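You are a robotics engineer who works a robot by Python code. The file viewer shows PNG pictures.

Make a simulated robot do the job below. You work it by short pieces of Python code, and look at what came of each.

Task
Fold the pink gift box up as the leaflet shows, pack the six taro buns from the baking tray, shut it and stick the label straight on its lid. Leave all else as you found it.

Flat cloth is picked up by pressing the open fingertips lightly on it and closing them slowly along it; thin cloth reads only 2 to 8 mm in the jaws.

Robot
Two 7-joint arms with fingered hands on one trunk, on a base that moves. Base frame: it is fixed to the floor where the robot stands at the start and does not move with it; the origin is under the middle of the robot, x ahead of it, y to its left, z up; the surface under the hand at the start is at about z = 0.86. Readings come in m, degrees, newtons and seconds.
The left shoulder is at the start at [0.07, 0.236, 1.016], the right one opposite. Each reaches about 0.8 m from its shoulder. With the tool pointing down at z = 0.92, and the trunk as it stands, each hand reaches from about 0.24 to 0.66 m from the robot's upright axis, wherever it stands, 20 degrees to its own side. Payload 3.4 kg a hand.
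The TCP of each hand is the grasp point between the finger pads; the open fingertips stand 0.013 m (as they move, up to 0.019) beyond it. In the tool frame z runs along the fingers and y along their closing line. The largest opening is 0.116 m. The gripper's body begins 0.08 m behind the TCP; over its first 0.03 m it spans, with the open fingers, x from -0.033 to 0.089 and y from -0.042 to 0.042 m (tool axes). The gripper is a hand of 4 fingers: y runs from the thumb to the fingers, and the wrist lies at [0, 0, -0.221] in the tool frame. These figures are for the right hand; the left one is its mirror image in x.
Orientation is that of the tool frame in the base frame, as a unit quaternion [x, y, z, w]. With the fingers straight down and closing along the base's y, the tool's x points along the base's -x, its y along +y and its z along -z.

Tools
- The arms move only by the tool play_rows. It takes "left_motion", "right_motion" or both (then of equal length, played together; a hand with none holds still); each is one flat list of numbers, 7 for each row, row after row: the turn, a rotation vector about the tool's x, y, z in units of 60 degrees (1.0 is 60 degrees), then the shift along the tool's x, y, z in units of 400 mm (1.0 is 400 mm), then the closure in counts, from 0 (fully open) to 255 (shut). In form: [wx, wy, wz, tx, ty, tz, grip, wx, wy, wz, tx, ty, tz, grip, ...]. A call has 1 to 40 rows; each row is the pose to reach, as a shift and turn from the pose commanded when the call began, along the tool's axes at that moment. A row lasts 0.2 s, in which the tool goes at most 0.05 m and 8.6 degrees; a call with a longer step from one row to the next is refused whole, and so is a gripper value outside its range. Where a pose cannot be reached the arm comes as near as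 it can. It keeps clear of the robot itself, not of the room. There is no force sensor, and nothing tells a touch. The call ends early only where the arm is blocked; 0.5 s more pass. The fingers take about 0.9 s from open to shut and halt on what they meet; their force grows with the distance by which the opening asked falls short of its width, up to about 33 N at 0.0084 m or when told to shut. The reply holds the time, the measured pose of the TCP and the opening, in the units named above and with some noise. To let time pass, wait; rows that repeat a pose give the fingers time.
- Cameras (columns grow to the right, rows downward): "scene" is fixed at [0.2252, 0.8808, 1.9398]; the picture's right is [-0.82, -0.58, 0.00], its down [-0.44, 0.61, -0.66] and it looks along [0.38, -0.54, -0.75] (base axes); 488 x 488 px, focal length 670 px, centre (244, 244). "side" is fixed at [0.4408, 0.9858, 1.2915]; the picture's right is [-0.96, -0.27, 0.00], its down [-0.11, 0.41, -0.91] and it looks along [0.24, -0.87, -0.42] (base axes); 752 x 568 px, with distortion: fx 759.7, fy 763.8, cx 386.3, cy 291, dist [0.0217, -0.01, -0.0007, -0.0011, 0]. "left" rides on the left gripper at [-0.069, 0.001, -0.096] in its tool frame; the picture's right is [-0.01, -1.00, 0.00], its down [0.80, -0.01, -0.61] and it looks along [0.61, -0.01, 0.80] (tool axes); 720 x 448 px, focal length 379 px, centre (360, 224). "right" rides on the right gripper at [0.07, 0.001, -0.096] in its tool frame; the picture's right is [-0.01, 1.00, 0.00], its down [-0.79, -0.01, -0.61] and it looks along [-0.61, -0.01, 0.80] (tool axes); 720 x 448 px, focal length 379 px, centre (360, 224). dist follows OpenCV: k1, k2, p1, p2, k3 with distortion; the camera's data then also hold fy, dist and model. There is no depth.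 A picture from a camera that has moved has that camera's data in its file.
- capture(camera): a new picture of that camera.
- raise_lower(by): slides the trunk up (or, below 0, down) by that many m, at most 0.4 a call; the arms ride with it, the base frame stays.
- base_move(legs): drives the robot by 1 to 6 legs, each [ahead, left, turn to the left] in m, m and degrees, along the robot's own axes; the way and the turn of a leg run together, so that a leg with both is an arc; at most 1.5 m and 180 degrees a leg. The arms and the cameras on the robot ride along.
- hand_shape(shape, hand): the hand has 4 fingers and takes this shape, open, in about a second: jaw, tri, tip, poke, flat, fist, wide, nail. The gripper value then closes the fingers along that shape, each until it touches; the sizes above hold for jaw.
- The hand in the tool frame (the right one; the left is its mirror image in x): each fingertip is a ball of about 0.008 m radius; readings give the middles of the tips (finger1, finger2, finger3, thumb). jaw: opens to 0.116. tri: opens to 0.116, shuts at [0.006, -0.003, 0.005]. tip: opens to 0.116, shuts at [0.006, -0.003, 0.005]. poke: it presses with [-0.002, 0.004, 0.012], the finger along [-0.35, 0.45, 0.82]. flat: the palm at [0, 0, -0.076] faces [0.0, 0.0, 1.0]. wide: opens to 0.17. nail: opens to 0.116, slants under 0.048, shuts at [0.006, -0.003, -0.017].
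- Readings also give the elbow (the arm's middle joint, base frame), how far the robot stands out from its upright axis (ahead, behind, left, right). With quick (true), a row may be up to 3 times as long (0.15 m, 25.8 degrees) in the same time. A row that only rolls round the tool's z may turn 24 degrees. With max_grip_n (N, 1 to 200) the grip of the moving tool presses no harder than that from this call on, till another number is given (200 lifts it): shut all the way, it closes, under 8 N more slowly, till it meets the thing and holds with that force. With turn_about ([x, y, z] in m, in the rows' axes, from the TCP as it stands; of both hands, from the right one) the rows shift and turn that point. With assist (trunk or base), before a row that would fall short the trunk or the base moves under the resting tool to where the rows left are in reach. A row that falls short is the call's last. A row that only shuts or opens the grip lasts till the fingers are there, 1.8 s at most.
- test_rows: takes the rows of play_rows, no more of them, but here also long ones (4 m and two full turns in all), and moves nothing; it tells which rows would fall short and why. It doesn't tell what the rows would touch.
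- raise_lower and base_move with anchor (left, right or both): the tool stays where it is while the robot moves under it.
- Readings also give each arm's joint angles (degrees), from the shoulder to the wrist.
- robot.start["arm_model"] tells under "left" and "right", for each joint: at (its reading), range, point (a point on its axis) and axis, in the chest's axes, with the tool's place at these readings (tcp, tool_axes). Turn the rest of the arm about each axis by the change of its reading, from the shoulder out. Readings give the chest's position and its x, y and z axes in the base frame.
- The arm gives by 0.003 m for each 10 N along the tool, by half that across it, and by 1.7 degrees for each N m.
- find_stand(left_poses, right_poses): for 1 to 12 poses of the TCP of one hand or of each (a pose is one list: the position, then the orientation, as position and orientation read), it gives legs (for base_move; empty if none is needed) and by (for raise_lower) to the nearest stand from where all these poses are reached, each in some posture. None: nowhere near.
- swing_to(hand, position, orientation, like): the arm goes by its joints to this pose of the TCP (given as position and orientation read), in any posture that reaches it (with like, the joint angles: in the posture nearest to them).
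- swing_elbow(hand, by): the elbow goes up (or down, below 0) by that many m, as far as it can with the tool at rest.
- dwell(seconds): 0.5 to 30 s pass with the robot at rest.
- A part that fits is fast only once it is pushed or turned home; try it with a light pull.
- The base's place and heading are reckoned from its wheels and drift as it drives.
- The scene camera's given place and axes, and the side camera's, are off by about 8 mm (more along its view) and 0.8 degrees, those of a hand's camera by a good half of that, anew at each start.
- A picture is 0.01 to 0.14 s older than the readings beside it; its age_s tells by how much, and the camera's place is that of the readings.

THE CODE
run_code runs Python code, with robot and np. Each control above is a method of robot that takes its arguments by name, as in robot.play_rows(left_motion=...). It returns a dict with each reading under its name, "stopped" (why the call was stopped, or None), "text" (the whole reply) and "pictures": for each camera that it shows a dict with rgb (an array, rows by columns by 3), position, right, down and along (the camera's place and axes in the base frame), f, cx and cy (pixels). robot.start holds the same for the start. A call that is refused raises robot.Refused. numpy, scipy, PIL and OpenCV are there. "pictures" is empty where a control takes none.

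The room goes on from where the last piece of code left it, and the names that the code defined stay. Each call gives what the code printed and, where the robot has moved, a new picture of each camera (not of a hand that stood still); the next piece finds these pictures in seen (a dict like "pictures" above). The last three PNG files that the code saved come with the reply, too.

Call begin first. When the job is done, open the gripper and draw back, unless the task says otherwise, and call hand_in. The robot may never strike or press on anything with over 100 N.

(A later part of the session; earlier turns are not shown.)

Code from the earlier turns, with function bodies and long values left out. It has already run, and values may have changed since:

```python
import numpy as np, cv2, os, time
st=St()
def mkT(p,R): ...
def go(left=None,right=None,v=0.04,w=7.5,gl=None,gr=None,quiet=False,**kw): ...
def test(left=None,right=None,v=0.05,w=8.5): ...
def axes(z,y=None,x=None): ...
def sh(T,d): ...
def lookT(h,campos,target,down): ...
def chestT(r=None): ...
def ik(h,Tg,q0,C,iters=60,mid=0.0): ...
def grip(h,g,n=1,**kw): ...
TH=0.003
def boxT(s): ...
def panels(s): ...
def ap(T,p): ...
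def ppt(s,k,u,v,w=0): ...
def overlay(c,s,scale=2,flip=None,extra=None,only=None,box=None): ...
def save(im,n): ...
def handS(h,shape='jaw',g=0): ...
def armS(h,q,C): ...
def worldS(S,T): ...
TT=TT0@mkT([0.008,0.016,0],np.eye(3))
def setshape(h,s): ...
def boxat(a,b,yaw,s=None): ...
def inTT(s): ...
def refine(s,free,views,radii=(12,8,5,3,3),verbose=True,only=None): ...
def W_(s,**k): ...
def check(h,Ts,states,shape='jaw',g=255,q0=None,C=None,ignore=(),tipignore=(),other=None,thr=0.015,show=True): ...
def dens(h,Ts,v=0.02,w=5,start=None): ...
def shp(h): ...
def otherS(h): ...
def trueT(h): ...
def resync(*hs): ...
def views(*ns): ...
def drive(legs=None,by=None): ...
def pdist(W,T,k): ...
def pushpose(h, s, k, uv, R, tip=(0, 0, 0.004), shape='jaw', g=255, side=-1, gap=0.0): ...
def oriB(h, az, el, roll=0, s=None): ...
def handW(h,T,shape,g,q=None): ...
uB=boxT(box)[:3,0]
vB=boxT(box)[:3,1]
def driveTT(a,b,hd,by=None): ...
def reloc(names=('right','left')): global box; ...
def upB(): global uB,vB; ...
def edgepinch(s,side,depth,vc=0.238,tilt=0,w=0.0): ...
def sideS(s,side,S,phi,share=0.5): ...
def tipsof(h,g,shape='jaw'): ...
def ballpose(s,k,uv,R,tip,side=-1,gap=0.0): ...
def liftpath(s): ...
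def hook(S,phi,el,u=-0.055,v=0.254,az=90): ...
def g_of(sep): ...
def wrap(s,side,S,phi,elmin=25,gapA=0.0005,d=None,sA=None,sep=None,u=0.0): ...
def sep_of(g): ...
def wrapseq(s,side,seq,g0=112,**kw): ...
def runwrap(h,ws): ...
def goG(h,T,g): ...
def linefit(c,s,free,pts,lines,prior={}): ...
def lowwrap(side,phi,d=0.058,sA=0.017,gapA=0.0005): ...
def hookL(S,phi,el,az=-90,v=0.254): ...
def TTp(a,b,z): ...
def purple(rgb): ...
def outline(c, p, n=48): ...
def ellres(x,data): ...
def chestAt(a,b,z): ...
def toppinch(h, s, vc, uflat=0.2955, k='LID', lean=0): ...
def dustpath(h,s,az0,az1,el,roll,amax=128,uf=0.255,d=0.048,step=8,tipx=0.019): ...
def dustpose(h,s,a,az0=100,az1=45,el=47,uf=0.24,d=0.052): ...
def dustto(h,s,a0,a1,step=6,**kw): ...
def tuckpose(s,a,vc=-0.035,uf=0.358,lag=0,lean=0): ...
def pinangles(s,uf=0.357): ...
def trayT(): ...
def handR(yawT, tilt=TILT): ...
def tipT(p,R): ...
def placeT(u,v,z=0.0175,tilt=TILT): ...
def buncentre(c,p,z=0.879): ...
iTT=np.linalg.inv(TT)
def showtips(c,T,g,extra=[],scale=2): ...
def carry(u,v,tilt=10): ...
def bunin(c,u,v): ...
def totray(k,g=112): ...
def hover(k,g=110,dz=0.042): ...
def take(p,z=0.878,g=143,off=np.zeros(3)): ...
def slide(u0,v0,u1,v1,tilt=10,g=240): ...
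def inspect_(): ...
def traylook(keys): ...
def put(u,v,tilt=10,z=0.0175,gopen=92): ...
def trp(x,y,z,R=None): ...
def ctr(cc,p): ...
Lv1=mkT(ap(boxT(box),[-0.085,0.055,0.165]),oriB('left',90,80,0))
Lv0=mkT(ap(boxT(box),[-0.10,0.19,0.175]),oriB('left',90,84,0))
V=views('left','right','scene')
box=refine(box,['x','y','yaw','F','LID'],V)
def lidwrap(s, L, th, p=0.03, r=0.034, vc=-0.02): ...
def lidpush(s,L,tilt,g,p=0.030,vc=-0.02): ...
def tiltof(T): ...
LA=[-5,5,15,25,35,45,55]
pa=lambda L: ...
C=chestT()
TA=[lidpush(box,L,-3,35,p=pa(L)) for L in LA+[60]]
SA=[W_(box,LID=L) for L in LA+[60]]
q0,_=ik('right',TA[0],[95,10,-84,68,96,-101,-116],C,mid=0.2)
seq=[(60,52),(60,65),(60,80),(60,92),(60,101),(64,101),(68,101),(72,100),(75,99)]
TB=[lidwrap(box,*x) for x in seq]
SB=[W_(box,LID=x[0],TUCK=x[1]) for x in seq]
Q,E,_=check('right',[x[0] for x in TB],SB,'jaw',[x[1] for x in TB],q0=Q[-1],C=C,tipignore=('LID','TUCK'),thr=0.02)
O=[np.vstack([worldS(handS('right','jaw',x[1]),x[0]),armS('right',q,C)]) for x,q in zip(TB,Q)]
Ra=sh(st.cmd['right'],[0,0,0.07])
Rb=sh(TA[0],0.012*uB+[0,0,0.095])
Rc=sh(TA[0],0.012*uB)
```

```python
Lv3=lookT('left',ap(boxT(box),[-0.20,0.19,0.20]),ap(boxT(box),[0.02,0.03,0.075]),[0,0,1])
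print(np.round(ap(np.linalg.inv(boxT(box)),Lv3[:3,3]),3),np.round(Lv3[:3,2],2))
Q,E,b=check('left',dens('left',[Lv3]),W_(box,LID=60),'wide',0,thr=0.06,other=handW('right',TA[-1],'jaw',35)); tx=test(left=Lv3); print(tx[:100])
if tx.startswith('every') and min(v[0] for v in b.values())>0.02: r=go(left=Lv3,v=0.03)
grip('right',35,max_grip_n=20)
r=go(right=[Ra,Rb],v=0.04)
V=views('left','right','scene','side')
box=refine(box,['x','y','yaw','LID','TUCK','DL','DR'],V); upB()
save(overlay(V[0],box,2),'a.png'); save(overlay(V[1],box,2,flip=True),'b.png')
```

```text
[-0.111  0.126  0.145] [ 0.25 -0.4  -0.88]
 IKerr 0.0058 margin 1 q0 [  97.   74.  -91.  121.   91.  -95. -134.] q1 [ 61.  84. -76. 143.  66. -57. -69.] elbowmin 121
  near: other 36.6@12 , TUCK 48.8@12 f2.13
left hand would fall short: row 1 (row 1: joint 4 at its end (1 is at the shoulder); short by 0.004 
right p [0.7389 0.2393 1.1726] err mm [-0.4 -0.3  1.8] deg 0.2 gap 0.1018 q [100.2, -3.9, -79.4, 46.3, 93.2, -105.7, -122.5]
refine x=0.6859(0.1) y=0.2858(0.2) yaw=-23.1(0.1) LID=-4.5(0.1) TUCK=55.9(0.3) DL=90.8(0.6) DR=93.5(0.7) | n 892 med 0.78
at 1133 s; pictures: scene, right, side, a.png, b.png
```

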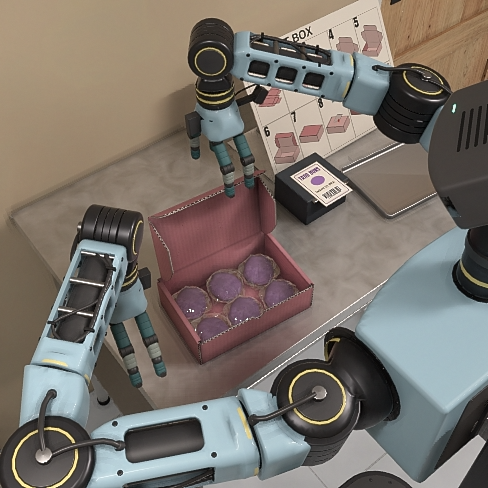

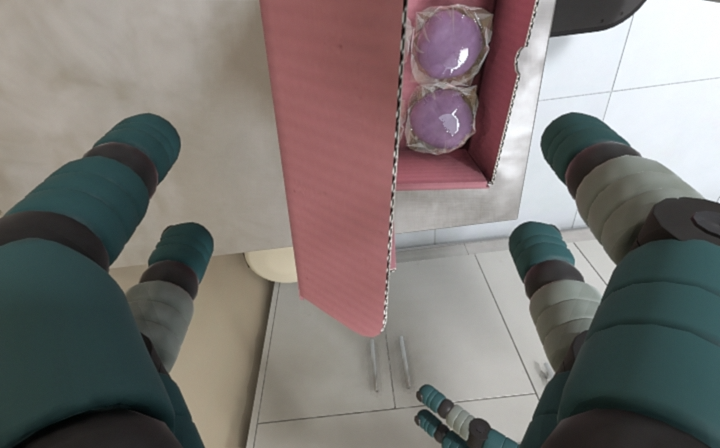

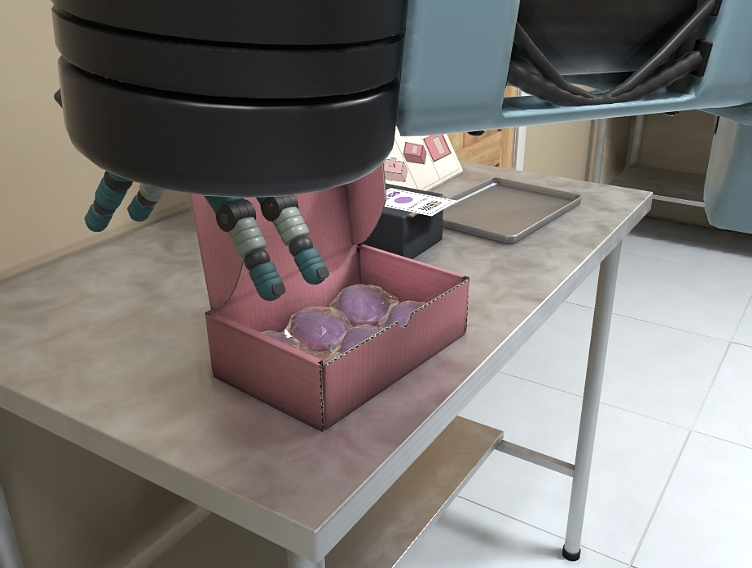

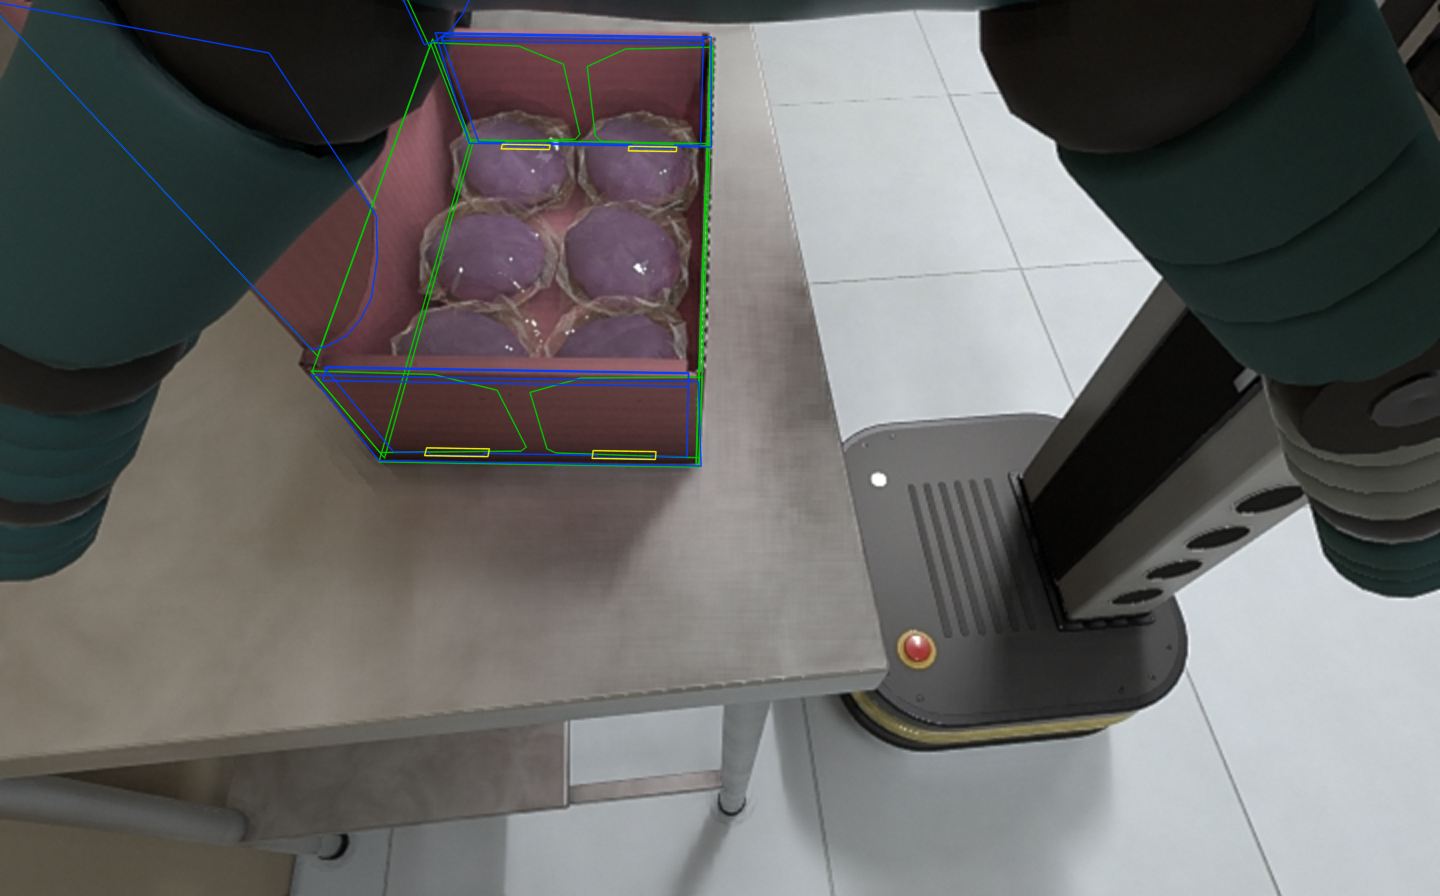

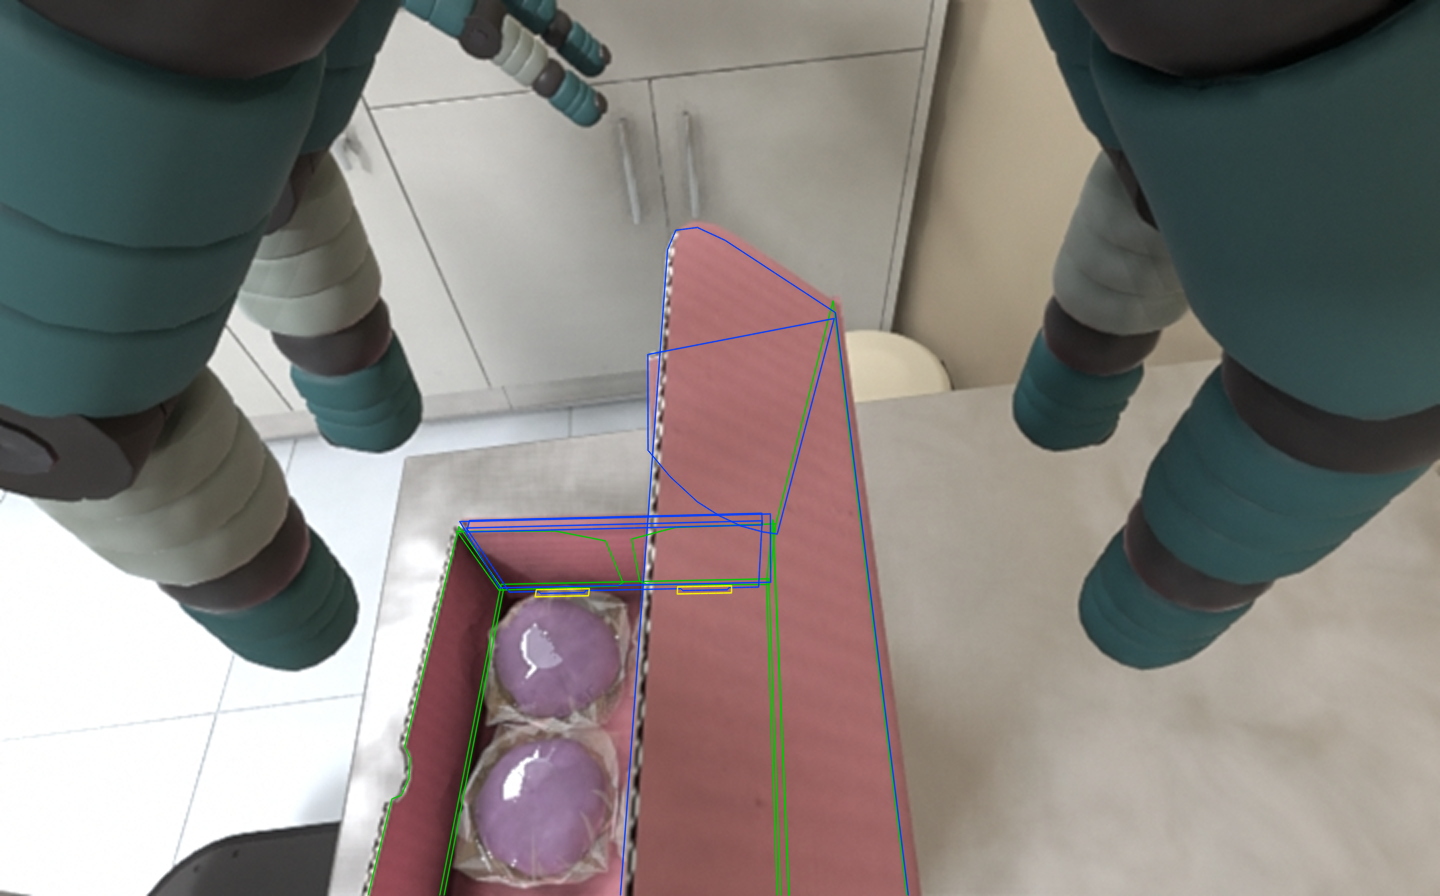

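```python
r=go(left=mkT(ap(boxT(box),[-0.03,0.27,0.13]),oriB('left',-90,82,180)),v=0.03)
T0=lidpush(box,box['LID'],-3,35,p=pa(-5))
r=go(right=[sh(T0,0.012*uB+[0,0,0.04]),sh(T0,0.012*uB)],v=0.02,quiet=True); resync('right')
r=go(right=[lidpush(box,L,-3,35,p=pa(L)) for L in np.arange(-3,31,3)],v=0.006)
V=views('left','right','scene','side')
t=refine(W_(box,LID=30),['x','y','yaw','LID','DL','DR'],V,radii=(20,14,9,6,4,3))
save(overlay(V[0],t,2),'a.png'); save(overlay(V[3],t,2,box=(150,120,520,450)),'b.png')
```

```text
left p [0.7651 0.5479 0.9925] err mm [1.1 1.9 0.7] deg 0.3 gap 0.1674 q [86.0, 69.2, -94.2, 99.0, 94.8, -79.3, -157.2]
resync right [2.1 3.9 0.4] 0.42
right p [0.6526 0.2732 1.0611] err mm [-2.2 -4.1  0.8] deg 0.3 gap 0.1007 q [87.9, 10.0, -85.1, 85.5, 90.3, -94.8, -98.3]
refine x=0.6524(0.2) y=0.3013(0.2) yaw=-26.2(0.1) LID=12.8(0.1) DL=91.8(0.8) DR=91.0(0.9) | n 723 med 0.97
at 1142 s; pictures: scene, right, left, side, a.png, b.png
```

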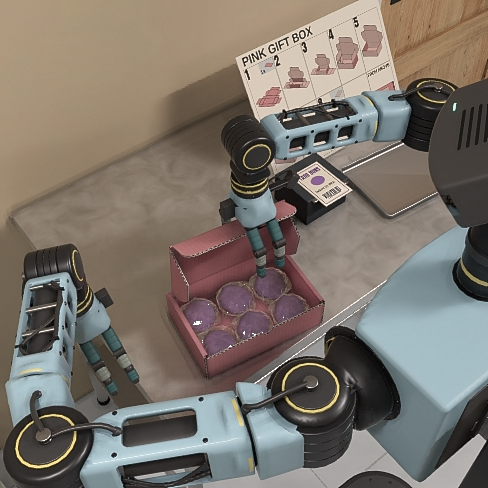

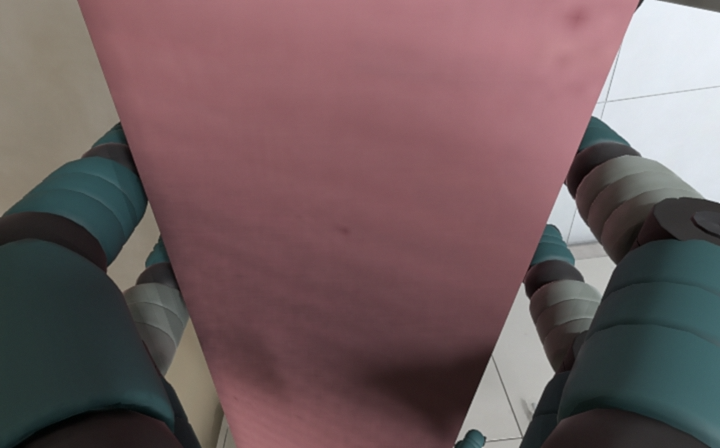

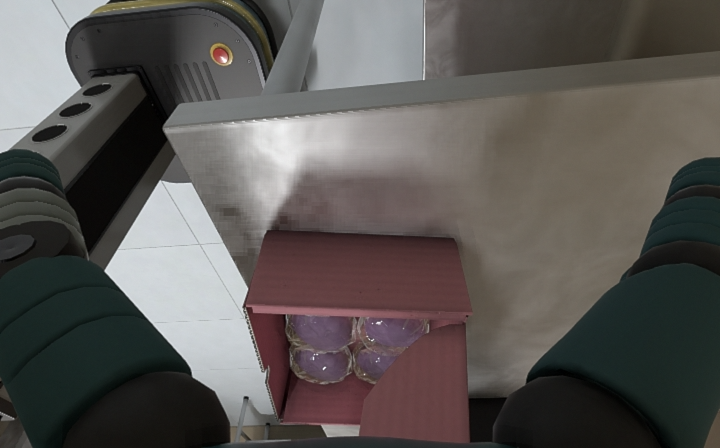

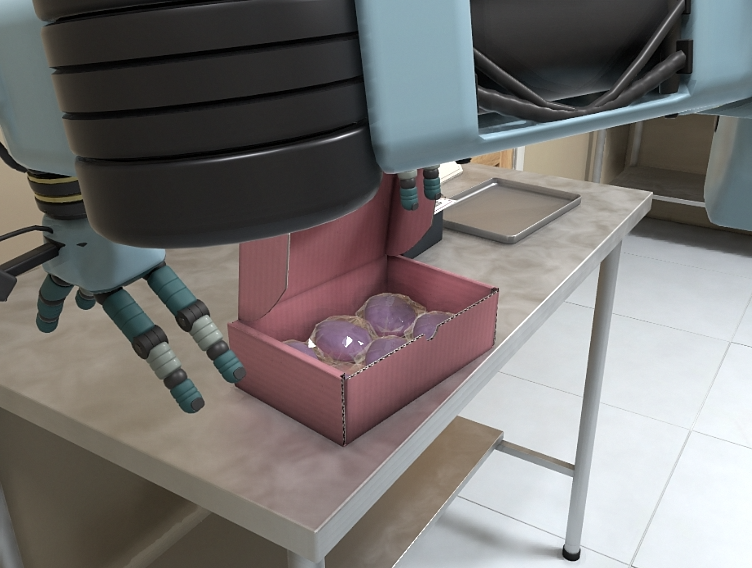

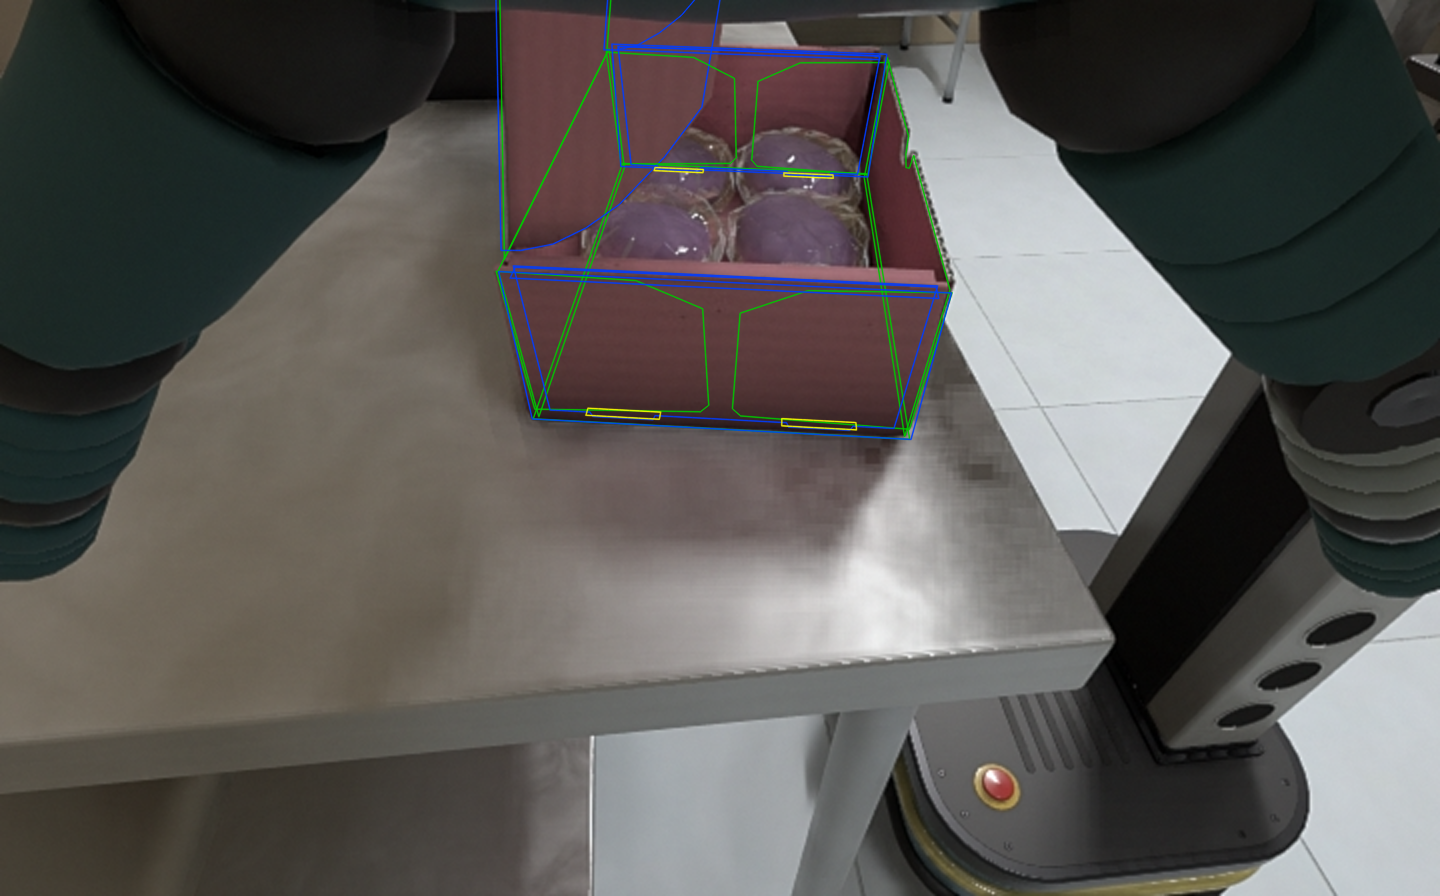

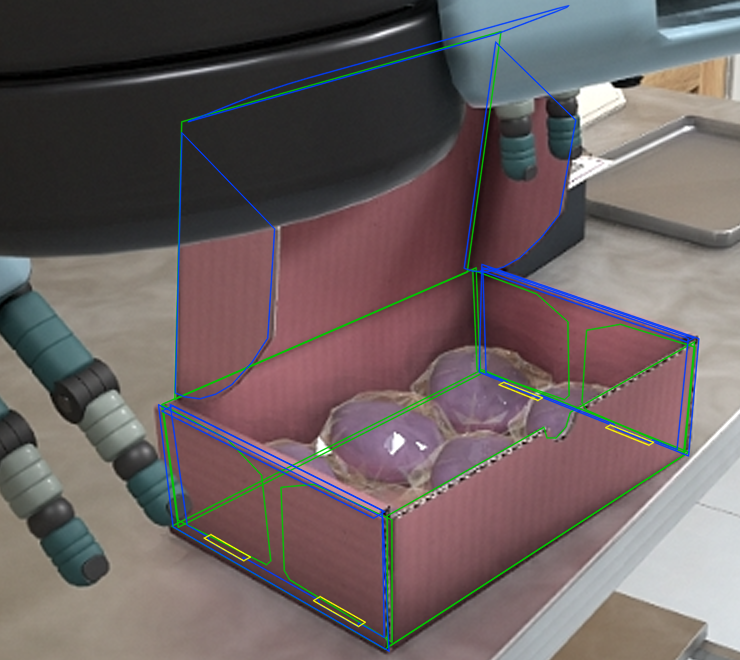

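```python
box=W_(t); upB()
print('corners a',np.round([ap(iTT,ppt(box,'base',-0.0823,v))[0] for v in (0.123,-0.123)],4),'centre',inTT(box))
far=ap(trueT('right'),[0,0.0576,0.005]); far2=ap(trueT('right'),[0,-0.0576,0.005])
print('tips in lid',[np.round(ap(np.linalg.inv(panels(box)['LID']),x),4) for x in (far,far2)])
r=go(right=[sh(st.cmd['right'],0.022*uB+[0,0,0.005]),sh(st.cmd['right'],0.045*uB+[0,0,0.012])],v=0.006,quiet=True)
r=go(right=sh(st.cmd['right'],[0,0,0.085]),v=0.02,quiet=True)
V=views('left','right','scene','side')
box=refine(W_(box,LID=2),['x','y','yaw','LID'],V,radii=(20,14,9,6,4,3)); upB(); print(inTT(box))
def fstop(s,v,az=-55,el=45,h=0.042,roll=-90): return pushpose('left',s,'F',(-0.0793-h,v),oriB('left',az,el,roll,s),tip=(0.019,0,0.004))
tgt=W_(box,**boxat(0.135,-0.25,np.degrees(np.arctan2(TT[1,0],TT[0,0]))))
for az,el in ((-55,45),(-65,45),(-70,55),(-50,60)):
    Ts=[fstop(box,-0.02,az,el),fstop(tgt,-0.02,az,el)]
    q0,e=ik('left',Ts[0],[46,66,-60,129,63,-49,8],chestT(),mid=0.2); print(az,el)
    W=worldS(handS('left','jaw',255),Ts[1]); d=pdist(W,panels(tgt)['F'],'F'); j=d.argmin(); print('  contact',j,np.round(ap(np.linalg.inv(boxT(tgt)),W[j,:3]),3))
    Ss=[box,W_(tgt,LID=60)]
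    check('left',Ts,Ss,'jaw',255,q0=q0,tipignore=('F',),thr=0.04,other=[otherS('left'),handW('right',lidpush(tgt,60,-3,35),'jaw',35)])
```

```text
corners a [0.0425 0.0005] centre [ 0.1026 -0.2343]
tips in lid [array([ 0.2968, -0.0263,  0.1026]), array([ 0.2713, -0.0205, -0.0096])]
refine x=0.6526(0.1) y=0.3011(0.2) yaw=-25.9(0.1) LID=3.9(0.1) | n 828 med 0.94
[ 0.1028 -0.2345]
-55 45
  contact 23 [-0.093 -0.021  0.07 ]
 IKerr 0.0000 margin 9 q0 [ 22.  61. -70. 135.  30. -37.  13.] q1 [ 20.  48. -67. 130.  20. -48.  23.] elbowmin 130
  near: TUCK -3.9@1 palm, F 0.0@1 f2.9, F_tip 0.0@1 f2.9, other 2.7@1 , table 31.2@0 f3.13, base 31.6@0 f3.13
-65 45
  contact 23 [-0.093 -0.021  0.07 ]
 IKerr 0.0000 margin 13 q0 [ 26.  62. -71. 131.  51. -35. -10.] q1 [ 24.  51. -67. 128.  36. -43.   7.] elbowmin 128
  near: TUCK -11.2@1 palm, F 0.0@0 f2.9, F_tip 0.0@0 f2.9, other 6.2@1 , table 31.2@0 f3.13, base 31.3@0 f3.13
-70 55
  contact 23 [-0.093 -0.026  0.07 ]
 IKerr 0.0000 margin 13 q0 [ 33.  58. -72. 131.  54. -51. -11.] q1 [ 33.  47. -70. 126.  44. -56.   3.] elbowmin 126
  near: TUCK -12.2@1 palm, other -7.6@1 , F 0.0@0 f2.9, F_tip 0.0@0 f2.9, table 31.8@0 f3.13, base 32.6@0 f3.13, LID 38.5@1 plate
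-50 60
  contact 23 [-0.093 -0.027  0.069]
 IKerr 0.0000 margin 8 q0 [ 32.  52. -74. 136.  32. -64.  22.] q1 [ 33.  40. -73. 129.  27. -71.  31.] elbowmin 129
  near: other -16.5@1 , TUCK -9.0@1 plate, F 0.0@1 f2.9, F_tip 0.0@1 f2.9, table 32.1@0 f3.13, base 35.2@1 f3.13
at 1146 s; pictures: scene, right, side
```

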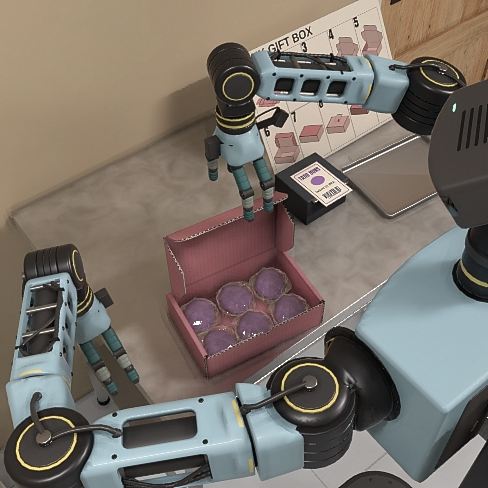

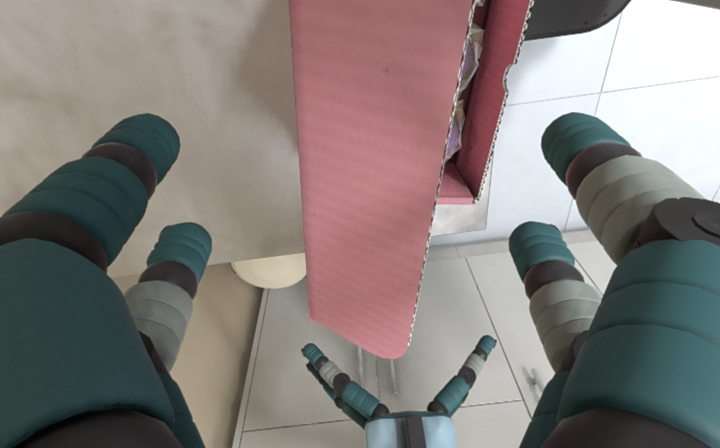

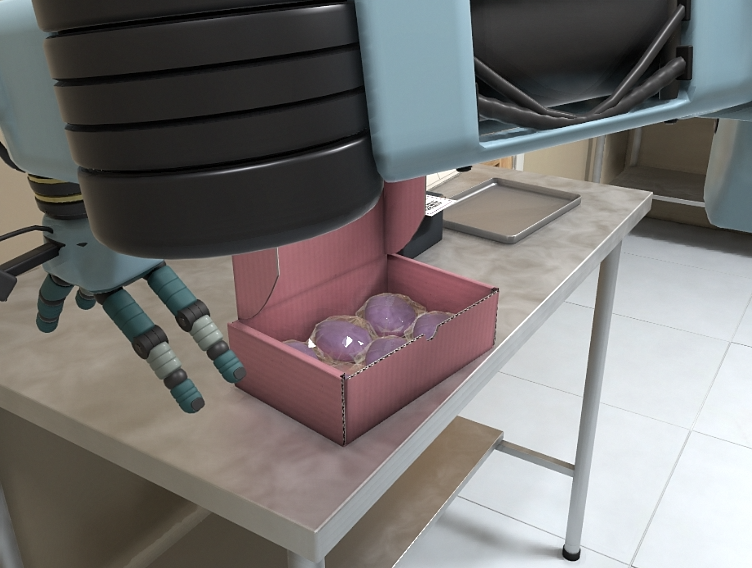

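```python
tgt=W_(box,**boxat(0.135,-0.24,-18))
for az,el,h in ((-65,42,0.022),(-70,40,0.022),(-60,38,0.025)):
    Ts=[fstop(box,-0.025,az,el,h),fstop(tgt,-0.025,az,el,h)]
    q0,e=ik('left',Ts[0],[46,66,-60,129,63,-49,8],chestT(),mid=0.2); print(az,el,h)
    W=worldS(handS('left','jaw',255),Ts[1]); d=pdist(W,panels(tgt)['F'],'F'); j=d.argmin(); print('  contact',j,np.round(ap(np.linalg.inv(boxT(tgt)),W[j,:3]),3))
    Ss=[box,W_(tgt,LID=45)]
    check('left',Ts,Ss,'jaw',255,q0=q0,tipignore=('F',),thr=0.04,other=[otherS('left'),handW('right',lidpush(tgt,45,-3,35),'jaw',35)])
F0=fstop(box,-0.025,-65,42,0.022)
La=mkT(ap(boxT(box),[-0.10,0.24,0.12]),oriB('left',-80,62,-115)); Lb=sh(F0,-0.025*uB+0.12*vB+[0,0,0.05]); Lc=sh(F0,-0.018*uB+[0,0,0.012]); Ld=sh(F0,-0.008*uB)
check('left',dens('left',[La,Lb,Lc,Ld]),box,'jaw',255,thr=0.04,other=otherS('left')); print(test(left=[La,Lb,Lc,Ld])[:300])
```

```text
-65 42 0.022
  contact 20 [-0.093 -0.022  0.07 ]
 IKerr 0.0000 margin 17 q0 [ 24.  61. -73. 127.  51. -28. -13.] q1 [ 21.  53. -67. 124.  39. -34.   0.] elbowmin 124
  near: F 0.0@1 f2.6, F_tip 0.0@1 f2.6, table 11.0@0 f3.13, base 13.5@0 f3.13
-70 40 0.022
  contact 20 [-0.093 -0.02   0.07 ]
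 IKerr 0.0000 margin 20 q0 [ 27.  62. -74. 124.  67. -26. -30.] q1 [ 24.  54. -69. 121.  51. -29. -13.] elbowmin 121
  near: F 0.0@1 f2.6, F_tip 0.0@1 f2.6, table 9.3@0 f3.6, base 12.9@0 f3.13, TUCK 38.0@1 wrist
-60 38 0.025
  contact 27 [-0.09  -0.028  0.027]
 IKerr 0.0000 margin 16 q0 [ 21.  62. -72. 128.  39. -22.  -1.] q1 [ 15.  53. -64. 125.  27. -30.  10.] elbowmin 125
  near: F_tip 0.0@1 f2.13, F 0.4@0 f2.11, table 10.5@1 f3.6, base 15.3@0 f3.13
 IKerr 0.0000 margin 10 q0 [  81.   70.  -89.  100.   94.  -80. -153.] q1 [ 18.  61. -67. 128.  50. -30. -15.] elbowmin 100
  near: F 8.0@31 f2.6, table 11.0@31 f3.13, base 19.4@31 f3.13, SL 22.1@21 f3.13, FL 22.3@21 f3.13, PL 25.9@21 f2.13, IL 26.6@21 f2.13
every row is in reach
left fingertips at the last pose, as now bent (base frame): [[0.513, 0.275, 0.962], [0.551, 0.274, 0.964], [0.553, 0.399, 0.824], [0.515, 0.399, 0.824]]
at 1146 s; pictures: scene, side
```

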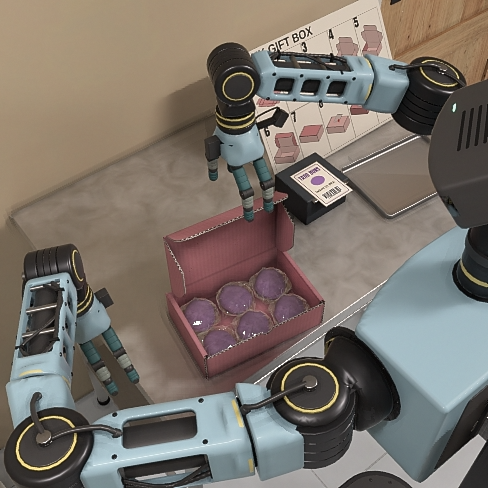

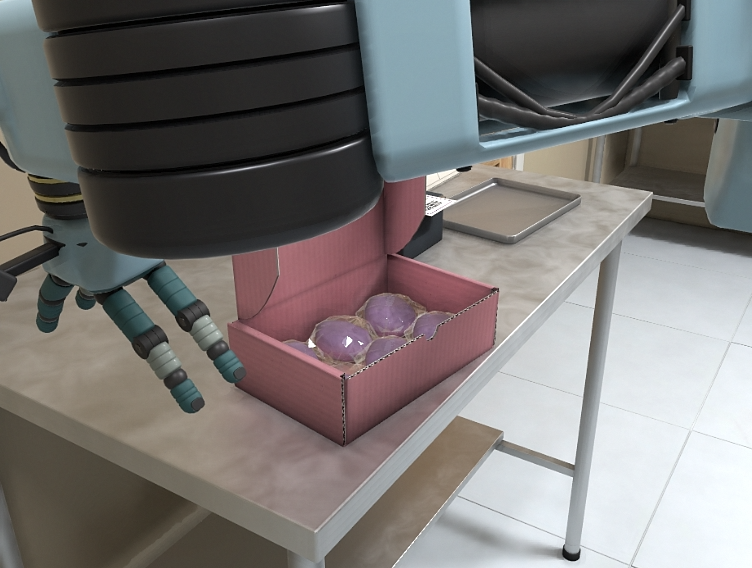

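```python
import inspect
import os,glob
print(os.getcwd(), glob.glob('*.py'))
V=views('scene','side','left','right')
print(st.last['text'])
```

```text
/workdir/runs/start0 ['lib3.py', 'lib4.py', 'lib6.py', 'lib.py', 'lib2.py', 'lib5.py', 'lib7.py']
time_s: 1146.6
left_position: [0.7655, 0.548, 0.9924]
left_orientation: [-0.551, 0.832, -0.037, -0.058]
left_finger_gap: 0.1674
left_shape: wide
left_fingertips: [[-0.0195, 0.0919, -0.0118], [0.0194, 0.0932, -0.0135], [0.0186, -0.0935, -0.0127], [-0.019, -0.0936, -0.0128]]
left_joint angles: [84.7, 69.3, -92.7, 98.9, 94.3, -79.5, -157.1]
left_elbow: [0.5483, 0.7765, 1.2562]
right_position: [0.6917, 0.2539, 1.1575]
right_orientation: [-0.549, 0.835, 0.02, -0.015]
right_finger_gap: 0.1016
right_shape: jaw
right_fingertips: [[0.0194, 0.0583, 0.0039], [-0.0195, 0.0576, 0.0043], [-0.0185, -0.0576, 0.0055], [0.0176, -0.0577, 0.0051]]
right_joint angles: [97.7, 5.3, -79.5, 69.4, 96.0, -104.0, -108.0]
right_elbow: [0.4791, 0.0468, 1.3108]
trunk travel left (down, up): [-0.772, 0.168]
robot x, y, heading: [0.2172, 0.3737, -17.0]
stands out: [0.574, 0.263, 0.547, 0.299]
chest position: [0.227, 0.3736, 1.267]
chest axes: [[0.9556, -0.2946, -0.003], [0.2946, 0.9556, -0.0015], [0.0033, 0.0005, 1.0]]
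at 1147 s; pictures: scene, side
```

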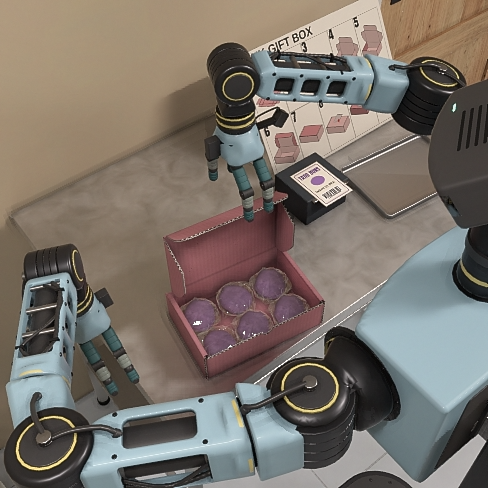

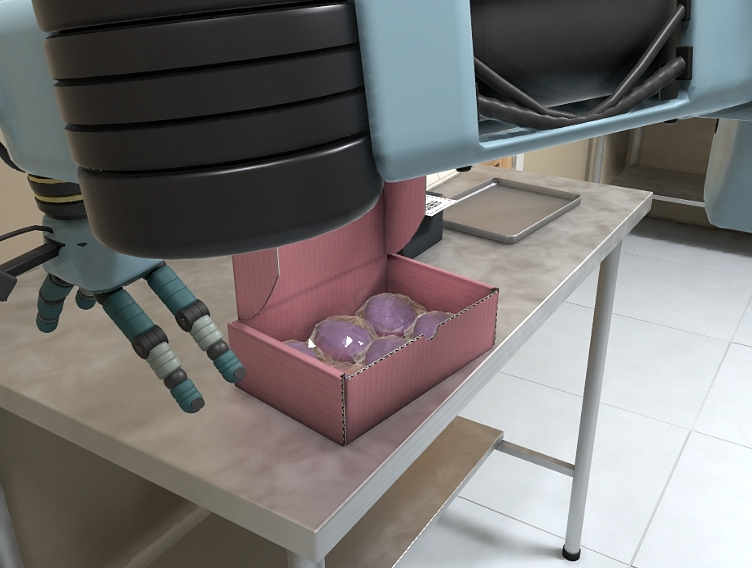

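```python
setshape('left','jaw'); grip('left',255,max_grip_n=14)
P=dens('left',[La,Lb,Lc,Ld])
print(len(P))
Q,E,b=check('left',P,box,'jaw',255,other=otherS('left'),thr=0.03)
print(test(left=[La,Lb,Lc,Ld]))
print(inTT(box), inTT(tgt))
```

```text
32
 IKerr 0.0000 margin 10 q0 [  81.   70.  -89.  100.   94.  -80. -153.] q1 [ 18.  61. -67. 128.  50. -30. -15.] elbowmin 100
  near: F 8.0@31 f2.6, table 11.0@31 f3.13, base 19.4@31 f3.13, SL 22.1@21 f3.13, FL 22.3@21 f3.13, PL 25.9@21 f2.13, IL 26.6@21 f2.13
every row is in reach
left fingertips at the last pose, as now bent (base frame): [[0.514, 0.319, 0.887], [0.552, 0.32, 0.885], [0.552, 0.328, 0.877], [0.514, 0.327, 0.88]]
[ 0.1028 -0.2345] [ 0.135 -0.24 ]
at 1152 s; pictures: scene, left, side
```

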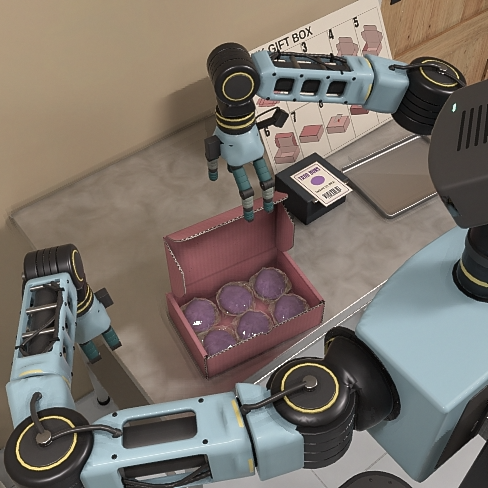

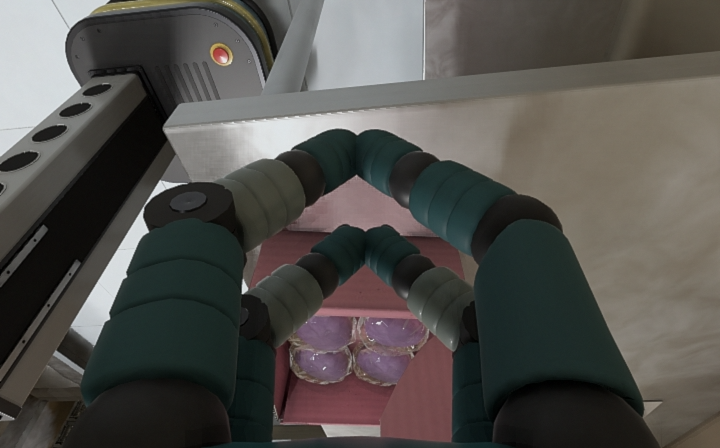

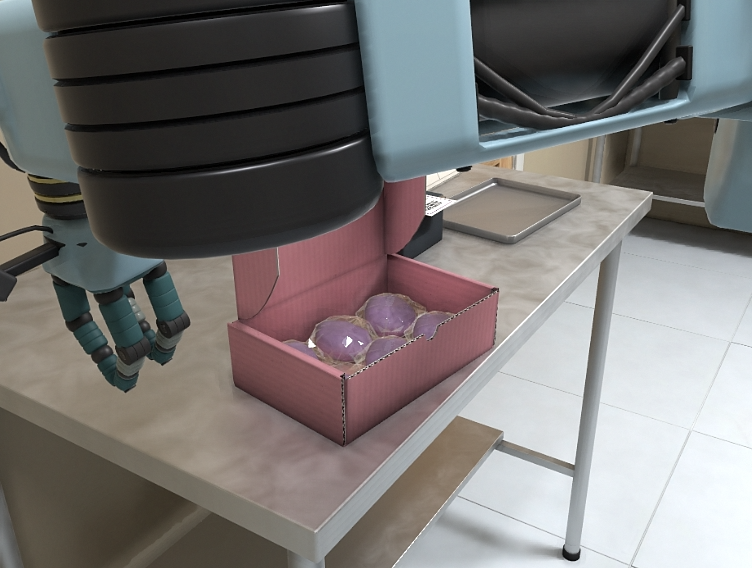

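```python
r=go(left=[La,Lb,Lc],v=0.035,w=7)
if not r['bad']:
    r=go(left=[Ld],v=0.01)
    resync('left')
```

```text
left p [0.5244 0.3318 0.8967] err mm [0.7 1.8 0.1] deg 0.1 gap 0.0001 q [51.2, 65.2, -101.5, 132.5, 36.1, -22.0, 10.0]
left p [0.5336 0.3258 0.8841] err mm [ 0.9  0.2 -0.5] deg 0.1 gap 0.0001 q [51.7, 63.1, -102.1, 128.9, 37.7, -20.4, 8.7]
resync left [-0.5  2.2 -1.9] 0.18
at 1159 s; pictures: scene, left, side
```

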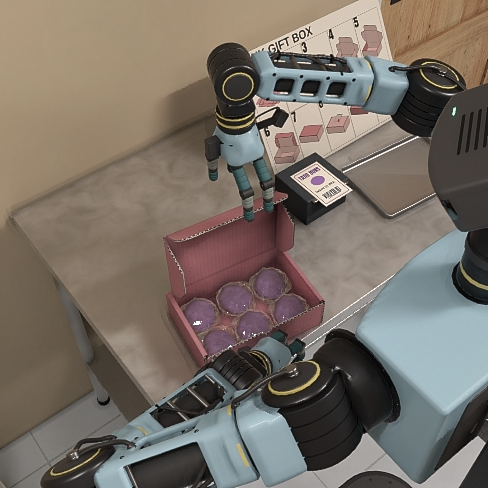

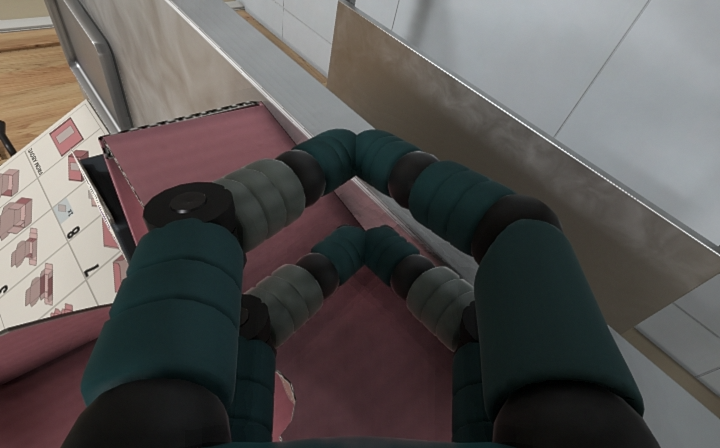

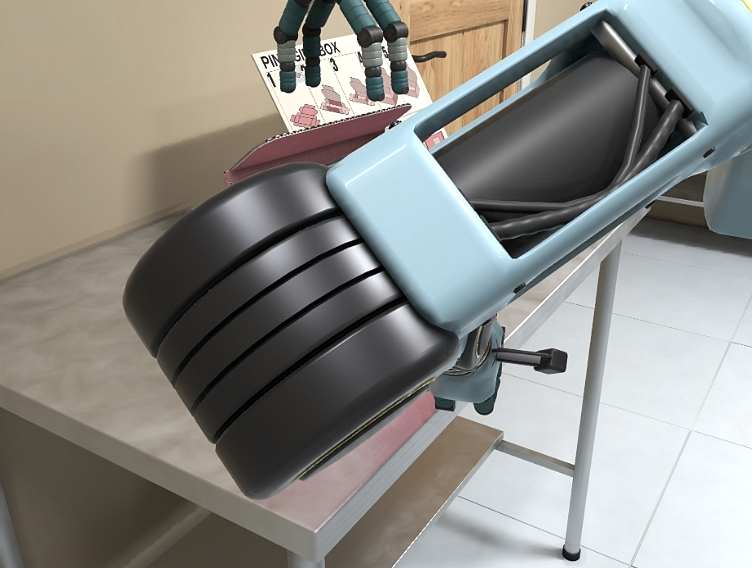

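```python
upB()
T1=sh(F0,uB*0.016)
r=go(left=[T1],v=0.004)
V=views('scene','right','left')
b2=refine(W_(box,x=box['x']+uB[0]*0.016,y=box['y']+uB[1]*0.016),['x','y','yaw','LID'],V[:2],(10,6,4,3))
print(inTT(b2),b2['yaw'])
ims=[overlay(V[0],b2,3),overlay(V[1],b2,1.5)]
save(ims[0],'a.png'); save(ims[1],'b.png')
```

```text
left p [0.5542 0.3149 0.8874] err mm [-0.1 -0.2  2.8] deg 0.1 gap 0.0001 q [56.6, 60.3, -103.6, 125.6, 44.6, -20.0, 5.6]
refine x=0.6657(0.2) y=0.2959(0.3) yaw=-23.9(0.1) LID=3.9(0.1) | n 411 med 0.77
[ 0.1169 -0.2358] -23.904787795042267
at 1162 s; pictures: scene, left, side, a.png, b.png
```

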